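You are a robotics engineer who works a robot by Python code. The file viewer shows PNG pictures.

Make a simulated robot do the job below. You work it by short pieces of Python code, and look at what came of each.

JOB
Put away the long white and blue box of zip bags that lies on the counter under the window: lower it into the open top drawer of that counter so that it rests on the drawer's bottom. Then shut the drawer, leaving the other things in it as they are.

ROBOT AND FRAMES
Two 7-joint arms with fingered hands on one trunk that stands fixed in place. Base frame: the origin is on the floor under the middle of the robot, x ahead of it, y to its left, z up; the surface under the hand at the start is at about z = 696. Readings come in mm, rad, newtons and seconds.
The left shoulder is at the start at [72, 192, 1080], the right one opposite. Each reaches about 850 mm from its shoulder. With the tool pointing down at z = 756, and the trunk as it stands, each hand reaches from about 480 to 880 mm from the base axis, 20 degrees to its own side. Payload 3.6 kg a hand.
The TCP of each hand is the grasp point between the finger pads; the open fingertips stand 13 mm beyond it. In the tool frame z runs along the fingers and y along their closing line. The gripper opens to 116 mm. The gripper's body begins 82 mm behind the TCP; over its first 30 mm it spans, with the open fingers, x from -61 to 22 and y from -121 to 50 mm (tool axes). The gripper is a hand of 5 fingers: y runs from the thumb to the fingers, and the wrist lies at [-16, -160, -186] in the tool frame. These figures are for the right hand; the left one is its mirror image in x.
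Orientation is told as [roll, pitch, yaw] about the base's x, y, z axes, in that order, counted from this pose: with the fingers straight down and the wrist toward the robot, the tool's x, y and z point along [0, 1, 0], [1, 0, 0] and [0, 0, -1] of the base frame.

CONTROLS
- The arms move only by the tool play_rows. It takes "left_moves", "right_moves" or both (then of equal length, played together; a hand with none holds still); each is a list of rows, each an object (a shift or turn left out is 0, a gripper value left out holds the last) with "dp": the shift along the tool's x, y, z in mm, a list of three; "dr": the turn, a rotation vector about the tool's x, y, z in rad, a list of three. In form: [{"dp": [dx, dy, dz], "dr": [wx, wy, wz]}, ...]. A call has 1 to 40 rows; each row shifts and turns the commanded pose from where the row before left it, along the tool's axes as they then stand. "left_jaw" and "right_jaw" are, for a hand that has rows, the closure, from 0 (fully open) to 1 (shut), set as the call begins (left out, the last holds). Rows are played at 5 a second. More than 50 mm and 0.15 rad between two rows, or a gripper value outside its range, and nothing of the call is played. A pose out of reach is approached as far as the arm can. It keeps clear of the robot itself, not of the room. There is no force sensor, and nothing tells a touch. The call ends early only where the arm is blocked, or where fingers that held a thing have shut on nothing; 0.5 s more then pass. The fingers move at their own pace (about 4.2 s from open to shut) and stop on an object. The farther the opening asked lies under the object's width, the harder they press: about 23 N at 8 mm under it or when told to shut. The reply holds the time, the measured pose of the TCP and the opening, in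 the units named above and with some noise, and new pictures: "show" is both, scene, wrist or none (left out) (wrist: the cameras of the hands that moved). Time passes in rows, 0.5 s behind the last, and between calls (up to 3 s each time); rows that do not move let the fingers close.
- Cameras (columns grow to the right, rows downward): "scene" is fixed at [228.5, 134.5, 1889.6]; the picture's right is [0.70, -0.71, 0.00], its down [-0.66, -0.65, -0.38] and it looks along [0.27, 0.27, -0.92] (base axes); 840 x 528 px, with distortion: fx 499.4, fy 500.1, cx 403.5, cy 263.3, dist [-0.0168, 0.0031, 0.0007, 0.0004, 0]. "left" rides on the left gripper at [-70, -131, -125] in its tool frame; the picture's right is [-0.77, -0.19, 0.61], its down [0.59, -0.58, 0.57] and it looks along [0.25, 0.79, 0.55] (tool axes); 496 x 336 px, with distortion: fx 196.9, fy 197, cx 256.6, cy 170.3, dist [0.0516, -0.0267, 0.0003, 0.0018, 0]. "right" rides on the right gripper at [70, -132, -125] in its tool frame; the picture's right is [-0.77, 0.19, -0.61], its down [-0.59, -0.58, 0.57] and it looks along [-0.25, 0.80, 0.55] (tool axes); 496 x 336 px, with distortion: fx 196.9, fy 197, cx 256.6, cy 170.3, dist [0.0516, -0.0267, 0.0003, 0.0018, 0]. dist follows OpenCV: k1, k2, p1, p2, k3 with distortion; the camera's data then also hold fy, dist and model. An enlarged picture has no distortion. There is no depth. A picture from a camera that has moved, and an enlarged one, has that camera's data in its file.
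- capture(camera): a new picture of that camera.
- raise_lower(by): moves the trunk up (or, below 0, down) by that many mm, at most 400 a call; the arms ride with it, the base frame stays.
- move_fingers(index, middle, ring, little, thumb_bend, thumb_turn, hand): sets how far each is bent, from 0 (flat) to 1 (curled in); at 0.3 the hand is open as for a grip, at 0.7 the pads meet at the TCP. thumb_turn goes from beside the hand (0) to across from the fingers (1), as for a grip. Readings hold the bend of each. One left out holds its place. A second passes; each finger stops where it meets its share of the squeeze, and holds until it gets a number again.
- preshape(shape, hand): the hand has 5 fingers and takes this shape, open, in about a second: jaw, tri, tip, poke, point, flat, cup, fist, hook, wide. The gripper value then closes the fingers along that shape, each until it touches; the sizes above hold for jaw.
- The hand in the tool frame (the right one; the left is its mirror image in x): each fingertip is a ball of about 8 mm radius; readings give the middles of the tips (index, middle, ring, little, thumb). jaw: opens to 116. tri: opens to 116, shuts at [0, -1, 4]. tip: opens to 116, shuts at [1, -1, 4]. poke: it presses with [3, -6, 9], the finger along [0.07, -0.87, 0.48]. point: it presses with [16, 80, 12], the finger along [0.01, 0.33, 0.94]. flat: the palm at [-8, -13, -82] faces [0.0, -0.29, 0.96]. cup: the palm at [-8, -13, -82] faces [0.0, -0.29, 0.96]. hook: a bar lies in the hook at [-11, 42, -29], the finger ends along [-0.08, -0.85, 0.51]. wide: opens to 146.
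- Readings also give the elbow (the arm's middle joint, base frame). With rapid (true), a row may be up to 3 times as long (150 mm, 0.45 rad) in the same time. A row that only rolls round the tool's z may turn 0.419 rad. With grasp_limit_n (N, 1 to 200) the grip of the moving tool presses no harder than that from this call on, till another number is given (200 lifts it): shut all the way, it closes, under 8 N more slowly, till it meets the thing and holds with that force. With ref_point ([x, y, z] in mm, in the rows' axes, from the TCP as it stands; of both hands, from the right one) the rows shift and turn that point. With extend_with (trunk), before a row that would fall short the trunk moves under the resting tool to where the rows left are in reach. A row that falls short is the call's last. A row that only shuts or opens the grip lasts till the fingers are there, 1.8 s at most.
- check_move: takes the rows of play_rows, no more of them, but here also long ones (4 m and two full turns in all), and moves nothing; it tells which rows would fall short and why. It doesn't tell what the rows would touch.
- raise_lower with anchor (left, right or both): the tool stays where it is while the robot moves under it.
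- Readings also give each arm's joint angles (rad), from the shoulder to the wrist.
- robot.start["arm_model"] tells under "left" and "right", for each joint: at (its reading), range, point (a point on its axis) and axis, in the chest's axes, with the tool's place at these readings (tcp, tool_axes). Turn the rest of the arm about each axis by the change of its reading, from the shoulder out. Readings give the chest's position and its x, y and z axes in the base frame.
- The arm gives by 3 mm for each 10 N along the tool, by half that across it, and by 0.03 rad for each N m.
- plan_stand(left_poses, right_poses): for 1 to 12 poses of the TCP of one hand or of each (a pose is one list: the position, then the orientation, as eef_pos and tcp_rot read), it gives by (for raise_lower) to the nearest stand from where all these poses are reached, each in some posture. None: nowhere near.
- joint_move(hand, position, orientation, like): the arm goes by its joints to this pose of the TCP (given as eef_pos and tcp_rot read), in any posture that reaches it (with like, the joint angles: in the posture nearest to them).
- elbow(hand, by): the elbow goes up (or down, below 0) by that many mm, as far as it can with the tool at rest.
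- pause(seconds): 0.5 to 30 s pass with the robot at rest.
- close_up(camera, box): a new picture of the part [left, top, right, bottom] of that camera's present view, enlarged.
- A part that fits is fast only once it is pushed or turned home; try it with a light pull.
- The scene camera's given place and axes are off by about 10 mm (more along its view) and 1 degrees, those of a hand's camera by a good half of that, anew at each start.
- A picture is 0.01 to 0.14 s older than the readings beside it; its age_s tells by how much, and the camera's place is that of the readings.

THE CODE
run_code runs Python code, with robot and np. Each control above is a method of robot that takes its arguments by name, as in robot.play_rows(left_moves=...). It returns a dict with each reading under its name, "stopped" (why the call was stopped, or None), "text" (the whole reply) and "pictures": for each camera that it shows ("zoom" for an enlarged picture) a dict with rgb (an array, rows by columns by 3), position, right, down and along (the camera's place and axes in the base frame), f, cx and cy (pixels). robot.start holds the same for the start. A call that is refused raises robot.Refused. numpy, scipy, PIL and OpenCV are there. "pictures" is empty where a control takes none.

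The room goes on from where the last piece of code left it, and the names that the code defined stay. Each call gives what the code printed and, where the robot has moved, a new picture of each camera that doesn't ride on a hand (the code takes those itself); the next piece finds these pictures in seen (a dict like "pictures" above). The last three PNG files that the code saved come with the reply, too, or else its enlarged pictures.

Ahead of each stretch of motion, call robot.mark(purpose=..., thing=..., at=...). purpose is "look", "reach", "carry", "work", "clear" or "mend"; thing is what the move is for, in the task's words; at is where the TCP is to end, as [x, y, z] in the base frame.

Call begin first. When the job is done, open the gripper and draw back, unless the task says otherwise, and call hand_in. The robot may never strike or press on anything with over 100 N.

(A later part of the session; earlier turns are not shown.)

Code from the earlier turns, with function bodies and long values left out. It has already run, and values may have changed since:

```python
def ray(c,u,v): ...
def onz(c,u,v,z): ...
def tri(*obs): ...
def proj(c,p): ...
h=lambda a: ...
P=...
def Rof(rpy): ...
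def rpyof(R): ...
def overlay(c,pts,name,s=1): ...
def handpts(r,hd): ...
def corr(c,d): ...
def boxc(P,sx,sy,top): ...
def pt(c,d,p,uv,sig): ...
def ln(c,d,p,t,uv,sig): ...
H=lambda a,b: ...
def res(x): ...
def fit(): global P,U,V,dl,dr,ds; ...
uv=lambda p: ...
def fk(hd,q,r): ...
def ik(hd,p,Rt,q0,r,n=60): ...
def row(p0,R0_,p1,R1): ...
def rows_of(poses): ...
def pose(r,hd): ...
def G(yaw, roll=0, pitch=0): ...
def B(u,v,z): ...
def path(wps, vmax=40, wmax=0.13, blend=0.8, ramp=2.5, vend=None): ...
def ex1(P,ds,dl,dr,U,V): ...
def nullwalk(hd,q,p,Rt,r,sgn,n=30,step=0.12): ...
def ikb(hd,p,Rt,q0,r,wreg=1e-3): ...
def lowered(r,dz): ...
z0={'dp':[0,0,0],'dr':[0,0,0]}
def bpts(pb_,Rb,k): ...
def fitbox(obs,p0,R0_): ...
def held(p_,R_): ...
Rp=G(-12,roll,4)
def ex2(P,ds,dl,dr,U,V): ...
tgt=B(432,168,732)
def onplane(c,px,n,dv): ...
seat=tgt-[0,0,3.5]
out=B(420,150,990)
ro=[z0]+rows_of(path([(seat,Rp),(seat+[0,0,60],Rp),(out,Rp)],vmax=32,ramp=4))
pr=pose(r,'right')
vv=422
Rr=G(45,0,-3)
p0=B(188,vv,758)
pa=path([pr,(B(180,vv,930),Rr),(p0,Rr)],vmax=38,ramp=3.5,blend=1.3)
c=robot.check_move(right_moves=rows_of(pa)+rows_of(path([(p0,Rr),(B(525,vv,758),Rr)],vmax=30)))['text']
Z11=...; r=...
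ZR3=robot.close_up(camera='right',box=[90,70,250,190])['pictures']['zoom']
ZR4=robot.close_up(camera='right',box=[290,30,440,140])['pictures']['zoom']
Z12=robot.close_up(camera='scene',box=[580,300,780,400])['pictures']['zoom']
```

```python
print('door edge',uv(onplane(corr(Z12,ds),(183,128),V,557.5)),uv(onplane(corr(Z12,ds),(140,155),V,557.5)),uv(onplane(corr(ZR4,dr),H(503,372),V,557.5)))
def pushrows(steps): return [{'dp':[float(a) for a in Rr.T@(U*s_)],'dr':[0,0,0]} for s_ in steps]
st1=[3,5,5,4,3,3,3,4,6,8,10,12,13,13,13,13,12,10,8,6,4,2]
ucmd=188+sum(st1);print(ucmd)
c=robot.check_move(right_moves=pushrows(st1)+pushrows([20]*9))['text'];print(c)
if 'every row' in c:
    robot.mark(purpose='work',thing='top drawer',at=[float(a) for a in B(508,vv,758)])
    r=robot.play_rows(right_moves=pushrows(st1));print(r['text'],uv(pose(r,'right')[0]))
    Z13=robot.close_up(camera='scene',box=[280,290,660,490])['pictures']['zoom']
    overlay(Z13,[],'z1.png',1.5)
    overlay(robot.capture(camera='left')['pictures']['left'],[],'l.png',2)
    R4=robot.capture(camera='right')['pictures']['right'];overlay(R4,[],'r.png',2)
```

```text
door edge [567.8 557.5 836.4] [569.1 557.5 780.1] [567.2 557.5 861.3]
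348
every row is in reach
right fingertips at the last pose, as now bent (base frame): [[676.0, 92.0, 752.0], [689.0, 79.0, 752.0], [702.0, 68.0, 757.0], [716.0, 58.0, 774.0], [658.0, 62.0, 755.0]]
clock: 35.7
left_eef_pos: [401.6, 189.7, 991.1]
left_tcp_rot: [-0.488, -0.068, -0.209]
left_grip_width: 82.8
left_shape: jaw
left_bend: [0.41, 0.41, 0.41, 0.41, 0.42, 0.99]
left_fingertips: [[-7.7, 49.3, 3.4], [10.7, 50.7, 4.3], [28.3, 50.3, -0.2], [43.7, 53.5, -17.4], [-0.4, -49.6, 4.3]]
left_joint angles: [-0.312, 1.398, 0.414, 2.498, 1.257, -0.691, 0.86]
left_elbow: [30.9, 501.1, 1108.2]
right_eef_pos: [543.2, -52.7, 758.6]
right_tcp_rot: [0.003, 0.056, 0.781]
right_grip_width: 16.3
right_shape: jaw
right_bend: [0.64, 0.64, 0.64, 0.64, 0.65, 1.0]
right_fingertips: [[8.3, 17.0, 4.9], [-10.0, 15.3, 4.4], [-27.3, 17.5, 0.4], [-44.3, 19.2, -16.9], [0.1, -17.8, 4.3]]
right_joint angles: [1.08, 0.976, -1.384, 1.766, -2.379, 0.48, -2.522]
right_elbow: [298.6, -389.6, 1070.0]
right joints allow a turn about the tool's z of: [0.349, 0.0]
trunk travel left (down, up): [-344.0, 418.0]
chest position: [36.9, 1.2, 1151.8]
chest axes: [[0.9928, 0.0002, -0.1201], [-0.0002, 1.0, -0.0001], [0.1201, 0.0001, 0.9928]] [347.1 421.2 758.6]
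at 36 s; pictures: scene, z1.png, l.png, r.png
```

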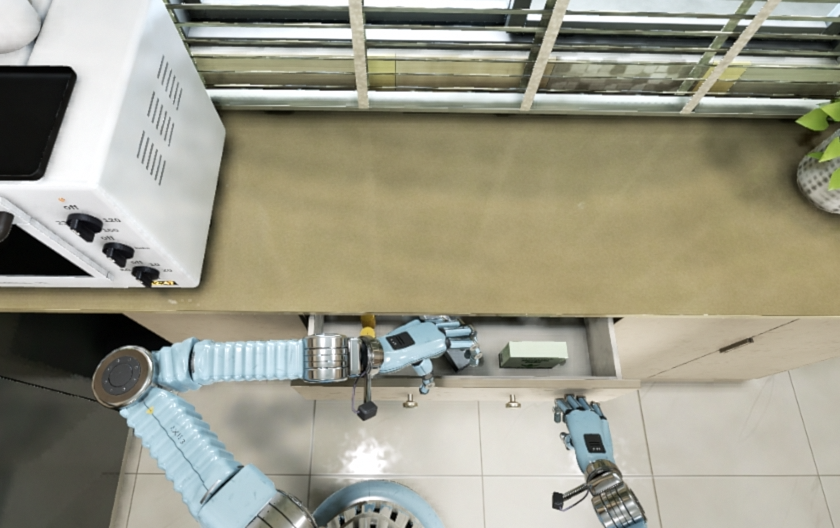

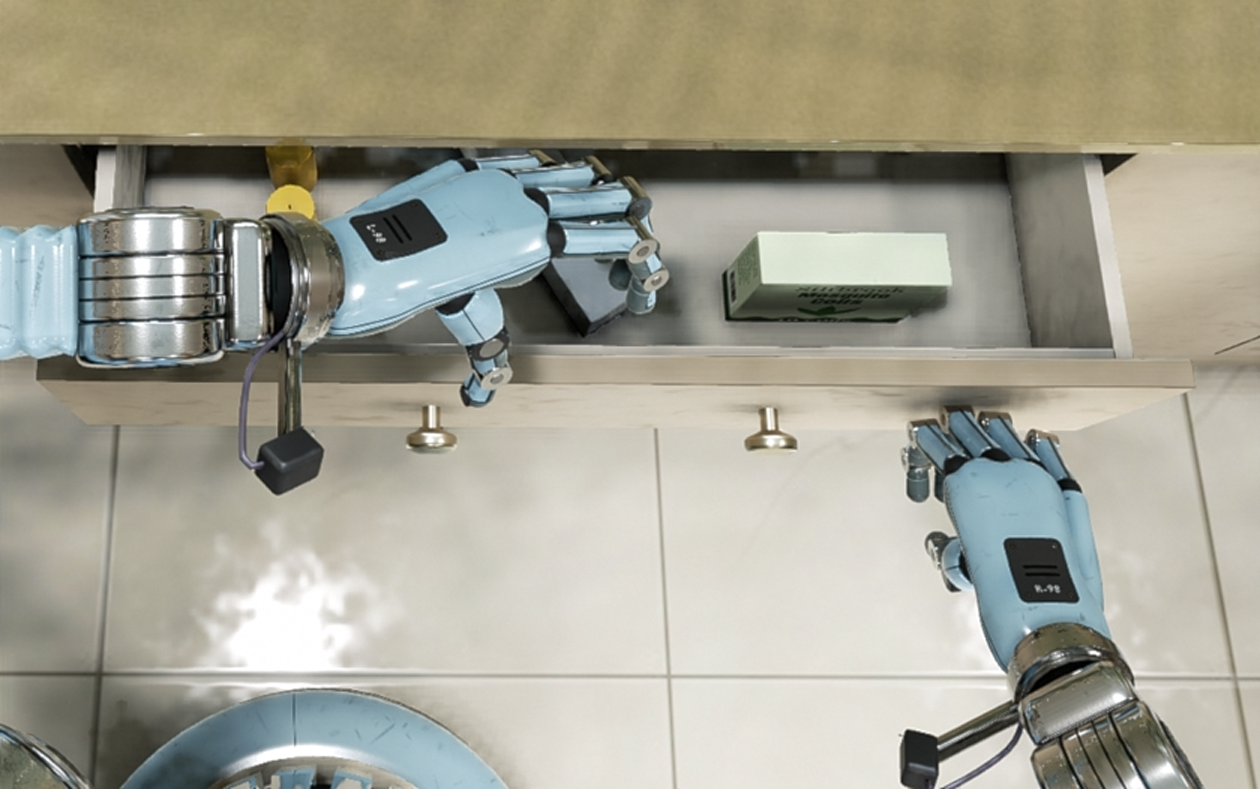

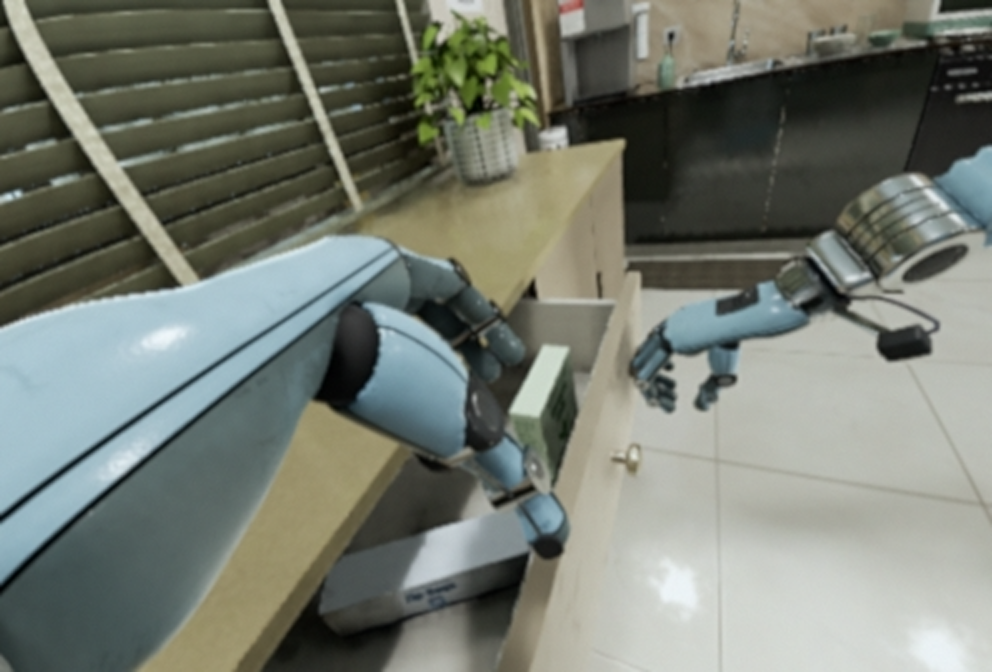

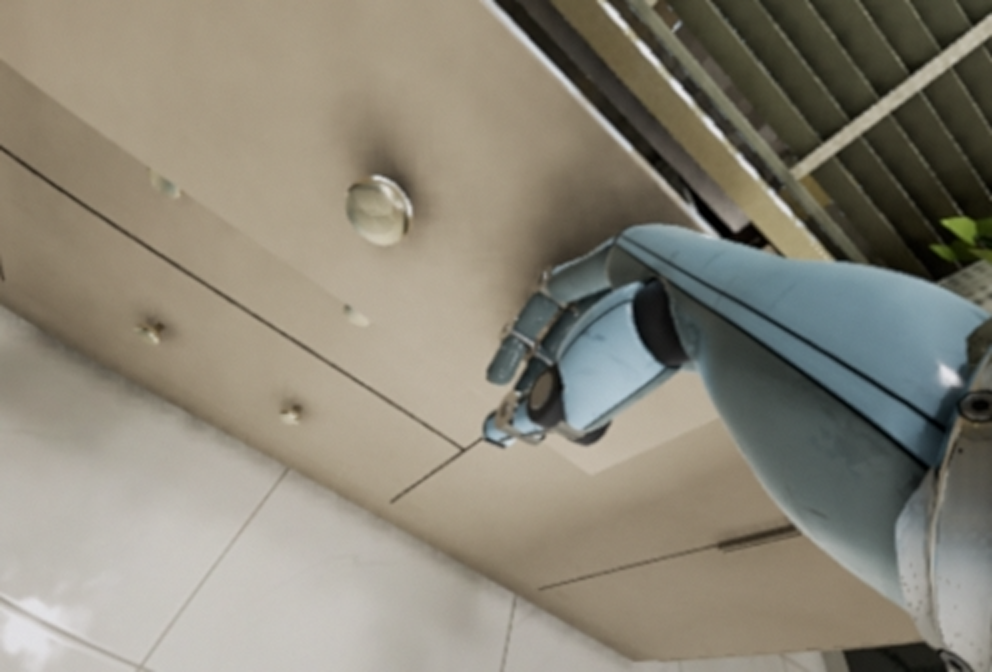

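```python
pf=uv(onz(corr(Z13,ds),1000/1.5,386/1.5,P['zp']));print('panel',pf,uv(onz(corr(Z13,ds),1195/1.5,388/1.5,P['zp'])),'green foot',uv(onz(corr(Z13,ds),726/1.5,321/1.5,P['zb'])))
left_=568-pf[0]+2;print(left_)
assert 150<left_<170
head=[2,4,6,8,10,12];tail=[12,10,8,6,5,4,3,2.5,2,2,2]
mid=left_-sum(head)-sum(tail);n=int(np.ceil(mid/13))
st2=head+[mid/n]*n+tail
ucmd+=sum(st2);print(ucmd)
robot.mark(purpose='work',thing='top drawer',at=[float(a) for a in B(ucmd,vv,758)])
r=robot.play_rows(right_moves=pushrows(st2));print(r['text'],uv(pose(r,'right')[0]))
Z14=robot.close_up(camera='scene',box=[480,290,660,400])['pictures']['zoom']
overlay(Z14,[],'z1.png',1.3)
ZL14=robot.close_up(camera='left',box=[220,110,350,260])['pictures']['zoom'];overlay(ZL14,[],'l.png',2)
R5=robot.capture(camera='right')['pictures']['right'];overlay(R5,[],'r.png',2)
```

```text
panel [411.8 434.9 864. ] [411.3 554.6 864. ] green foot [482.5 303.2 699.8]
158.2
506.2
clock: 40.4
left_eef_pos: [401.5, 190.0, 990.8]
left_tcp_rot: [-0.488, -0.068, -0.211]
left_grip_width: 82.8
left_shape: jaw
left_bend: [0.41, 0.41, 0.41, 0.41, 0.42, 0.99]
left_fingertips: [[-7.7, 49.3, 3.4], [10.7, 50.7, 4.3], [28.3, 50.3, -0.2], [43.7, 53.5, -17.4], [-0.4, -49.6, 4.3]]
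left_joint angles: [-0.314, 1.396, 0.415, 2.498, 1.258, -0.691, 0.857]
left_elbow: [30.9, 501.1, 1108.2]
right_eef_pos: [655.8, 59.5, 758.1]
right_tcp_rot: [0.003, 0.058, 0.781]
right_grip_width: 16.3
right_shape: jaw
right_bend: [0.64, 0.64, 0.64, 0.64, 0.65, 1.0]
right_fingertips: [[8.3, 17.0, 4.9], [-9.7, 17.5, 5.2], [-27.3, 17.5, 0.4], [-44.3, 19.2, -16.9], [0.1, -17.8, 4.3]]
right_joint angles: [1.337, 0.51, -1.513, 1.096, -1.862, 0.394, -2.897]
right_elbow: [370.6, -244.0, 1067.7]
right joints allow a turn about the tool's z of: [0.0, 0.0]
trunk travel left (down, up): [-344.0, 418.0]
chest position: [37.0, 1.3, 1151.8]
chest axes: [[0.9928, 0.0, -0.1201], [-0.0001, 1.0, -0.0002], [0.1201, 0.0002, 0.9928]] [506.1 421.3 758.1]
at 40 s; pictures: scene, z1.png, l.png, r.png
```

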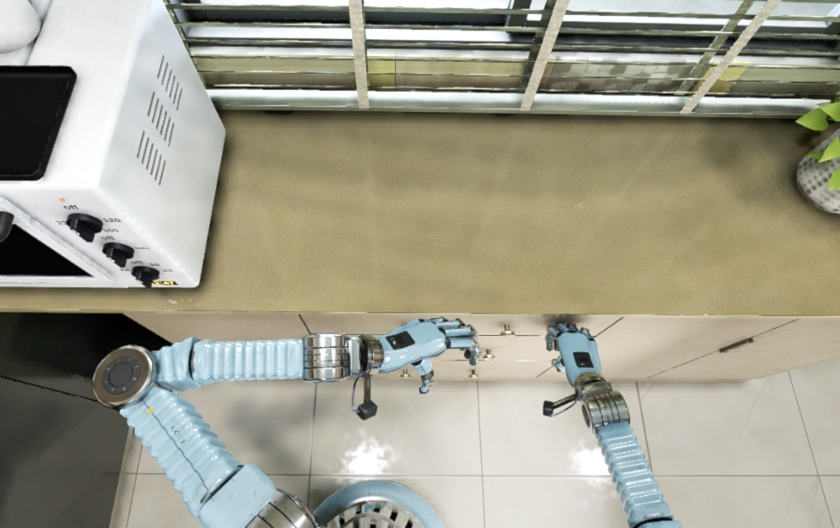

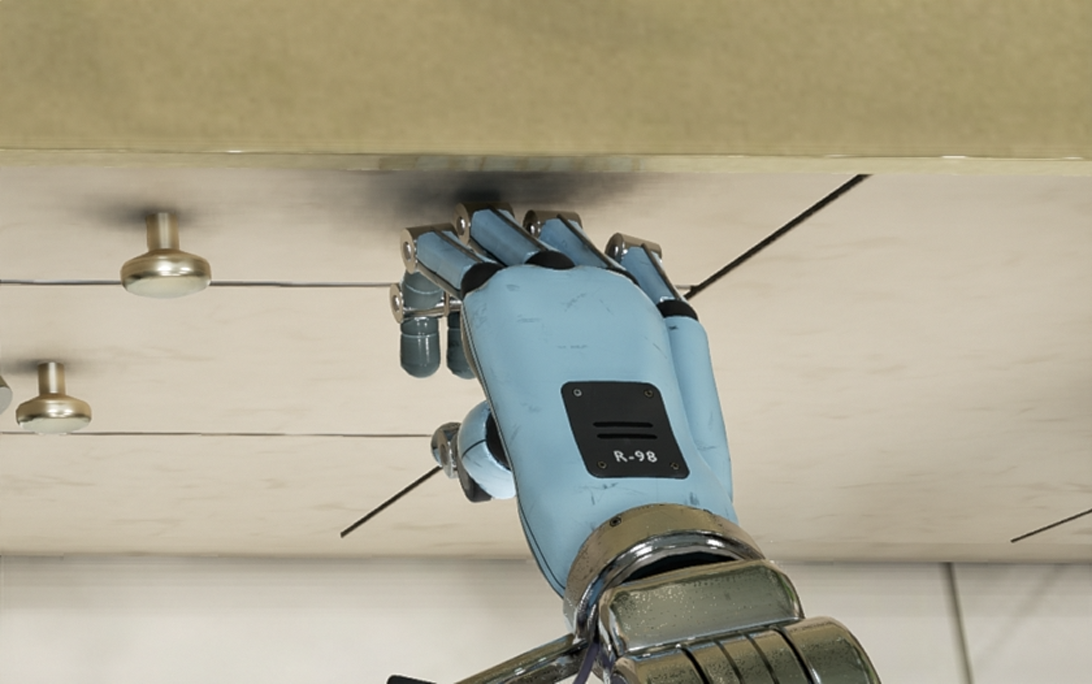

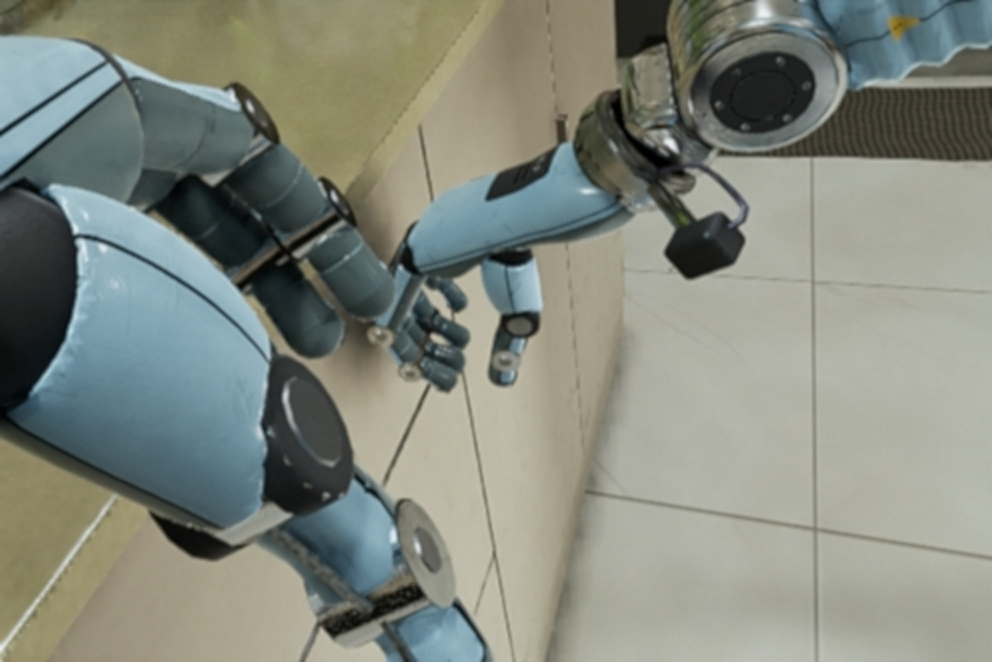

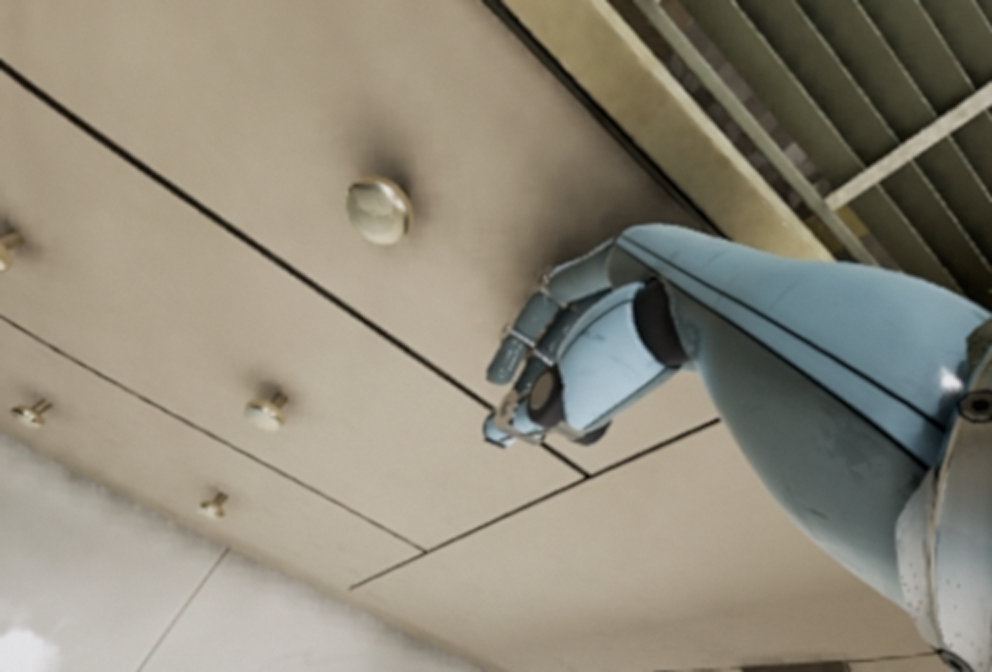

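```python
ZR6=robot.close_up(camera='right',box=[255,210,340,267])['pictures']['zoom'];overlay(ZR6,[],'r.png',2)
ZR7=robot.close_up(camera='right',box=[170,245,255,302])['pictures']['zoom'];overlay(ZR7,[],'z1.png',2)
```

```text
at 40 s; pictures: r.png, z1.png
```

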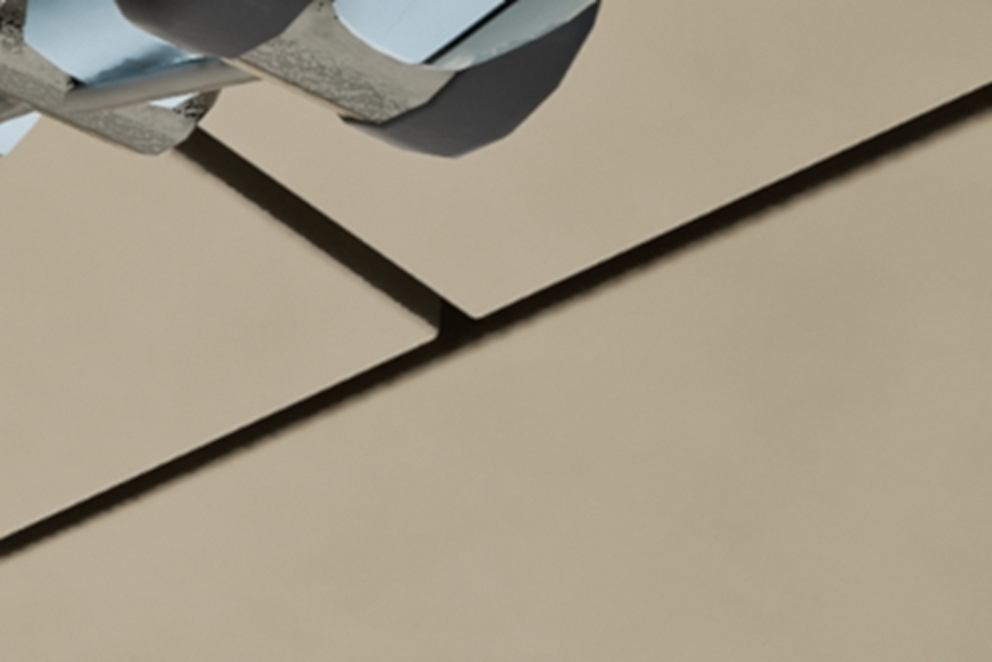

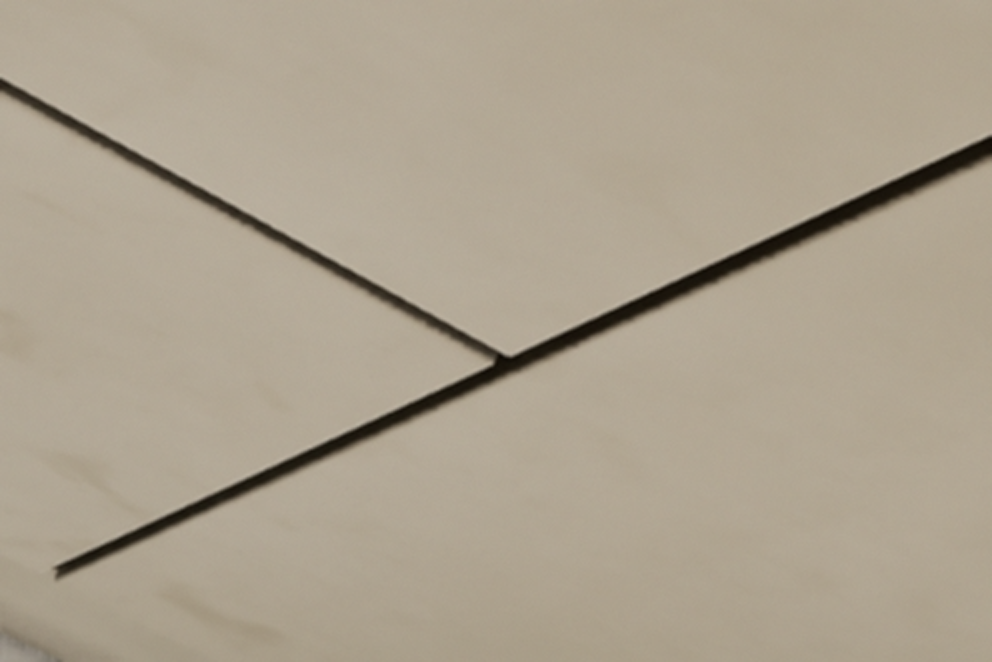

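```python
pe=B(ucmd,vv,758);back=B(330,vv,815)
rr_=rows_of(path([(pe,Rr),(back,Rr)],vmax=16,ramp=2))
c=robot.check_move(right_moves=rr_)['text'];print(len(rr_),c)
if 'every row' in c:
    robot.mark(purpose='clear',thing='top drawer',at=[float(a) for a in back])
    r=robot.play_rows(right_moves=rr_,left_moves=[z0]*len(rr_),right_jaw=0.0,left_jaw=0.0);print(r['text'])
    Z15=robot.close_up(camera='scene',box=[480,290,660,400])['pictures']['zoom'];overlay(Z15,[],'z1.png',1.3)
    overlay(robot.capture(camera='right')['pictures']['right'],[],'r.png',2)
```

```text
14 every row is in reach
right fingertips at the last pose, as now bent (base frame): [[536.0, -48.0, 810.0], [549.0, -60.0, 810.0], [562.0, -72.0, 815.0], [576.0, -82.0, 831.0], [518.0, -78.0, 813.0]]
clock: 43.6
left_eef_pos: [401.5, 190.1, 990.9]
left_tcp_rot: [-0.488, -0.066, -0.209]
left_grip_width: 115.6
left_shape: jaw
left_bend: [0.3, 0.3, 0.3, 0.3, 0.3, 0.98]
left_fingertips: [[-9.0, 64.8, 5.3], [9.2, 66.1, 5.5], [27.7, 65.9, -0.1], [43.9, 66.7, -20.0], [-0.2, -67.4, 3.8]]
left_joint angles: [-0.316, 1.396, 0.415, 2.498, 1.258, -0.691, 0.857]
left_elbow: [30.9, 501.1, 1108.2]
right_eef_pos: [531.4, -65.9, 815.2]
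right_tcp_rot: [0.003, 0.056, 0.781]
right_grip_width: 115.8
right_shape: jaw
right_bend: [0.3, 0.3, 0.3, 0.32, 0.27, 0.98]
right_fingertips: [[9.5, 65.7, 4.8], [-10.0, 66.1, 5.4], [-27.0, 66.5, -0.3], [-43.2, 65.3, -19.3], [-0.6, -66.1, 4.6]]
right_joint angles: [1.178, 1.112, -1.398, 1.93, -2.297, 0.527, -2.494]
right_elbow: [288.6, -410.1, 1114.4]
left joints allow a turn about the tool's z of: [0.0, 0.0]
right joints allow a turn about the tool's z of: [1.396, 0.0]
trunk travel left (down, up): [-344.0, 418.0]
chest position: [37.0, 1.2, 1151.8]
chest axes: [[0.9928, 0.0, -0.1202], [0.0, 1.0, -0.0001], [0.1202, 0.0001, 0.9928]]
at 44 s; pictures: scene, z1.png, r.png
```

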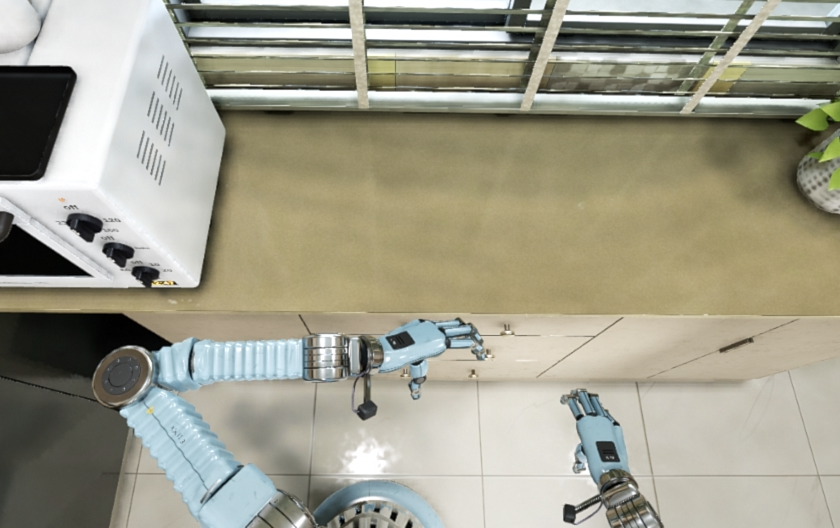

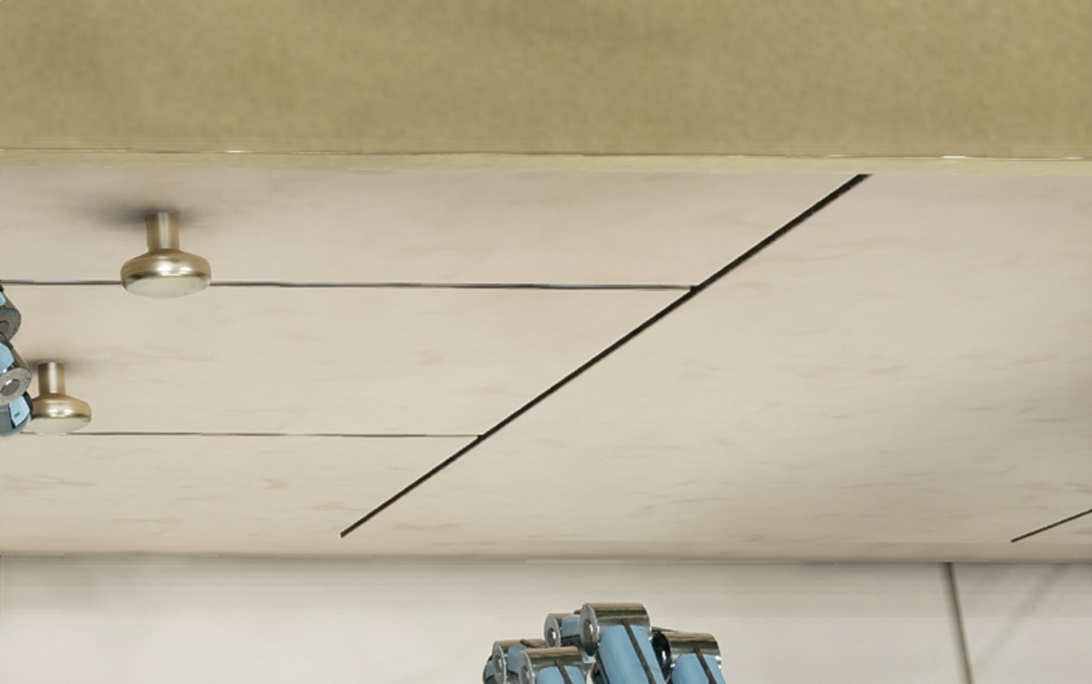

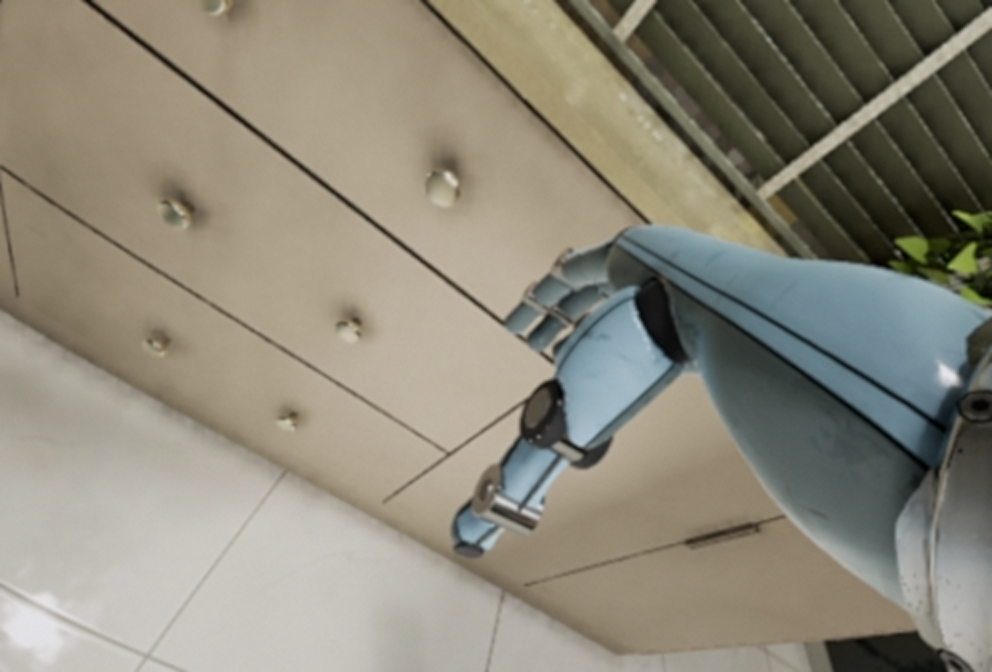

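Request:
hand_in()

```text
Handed in.
```

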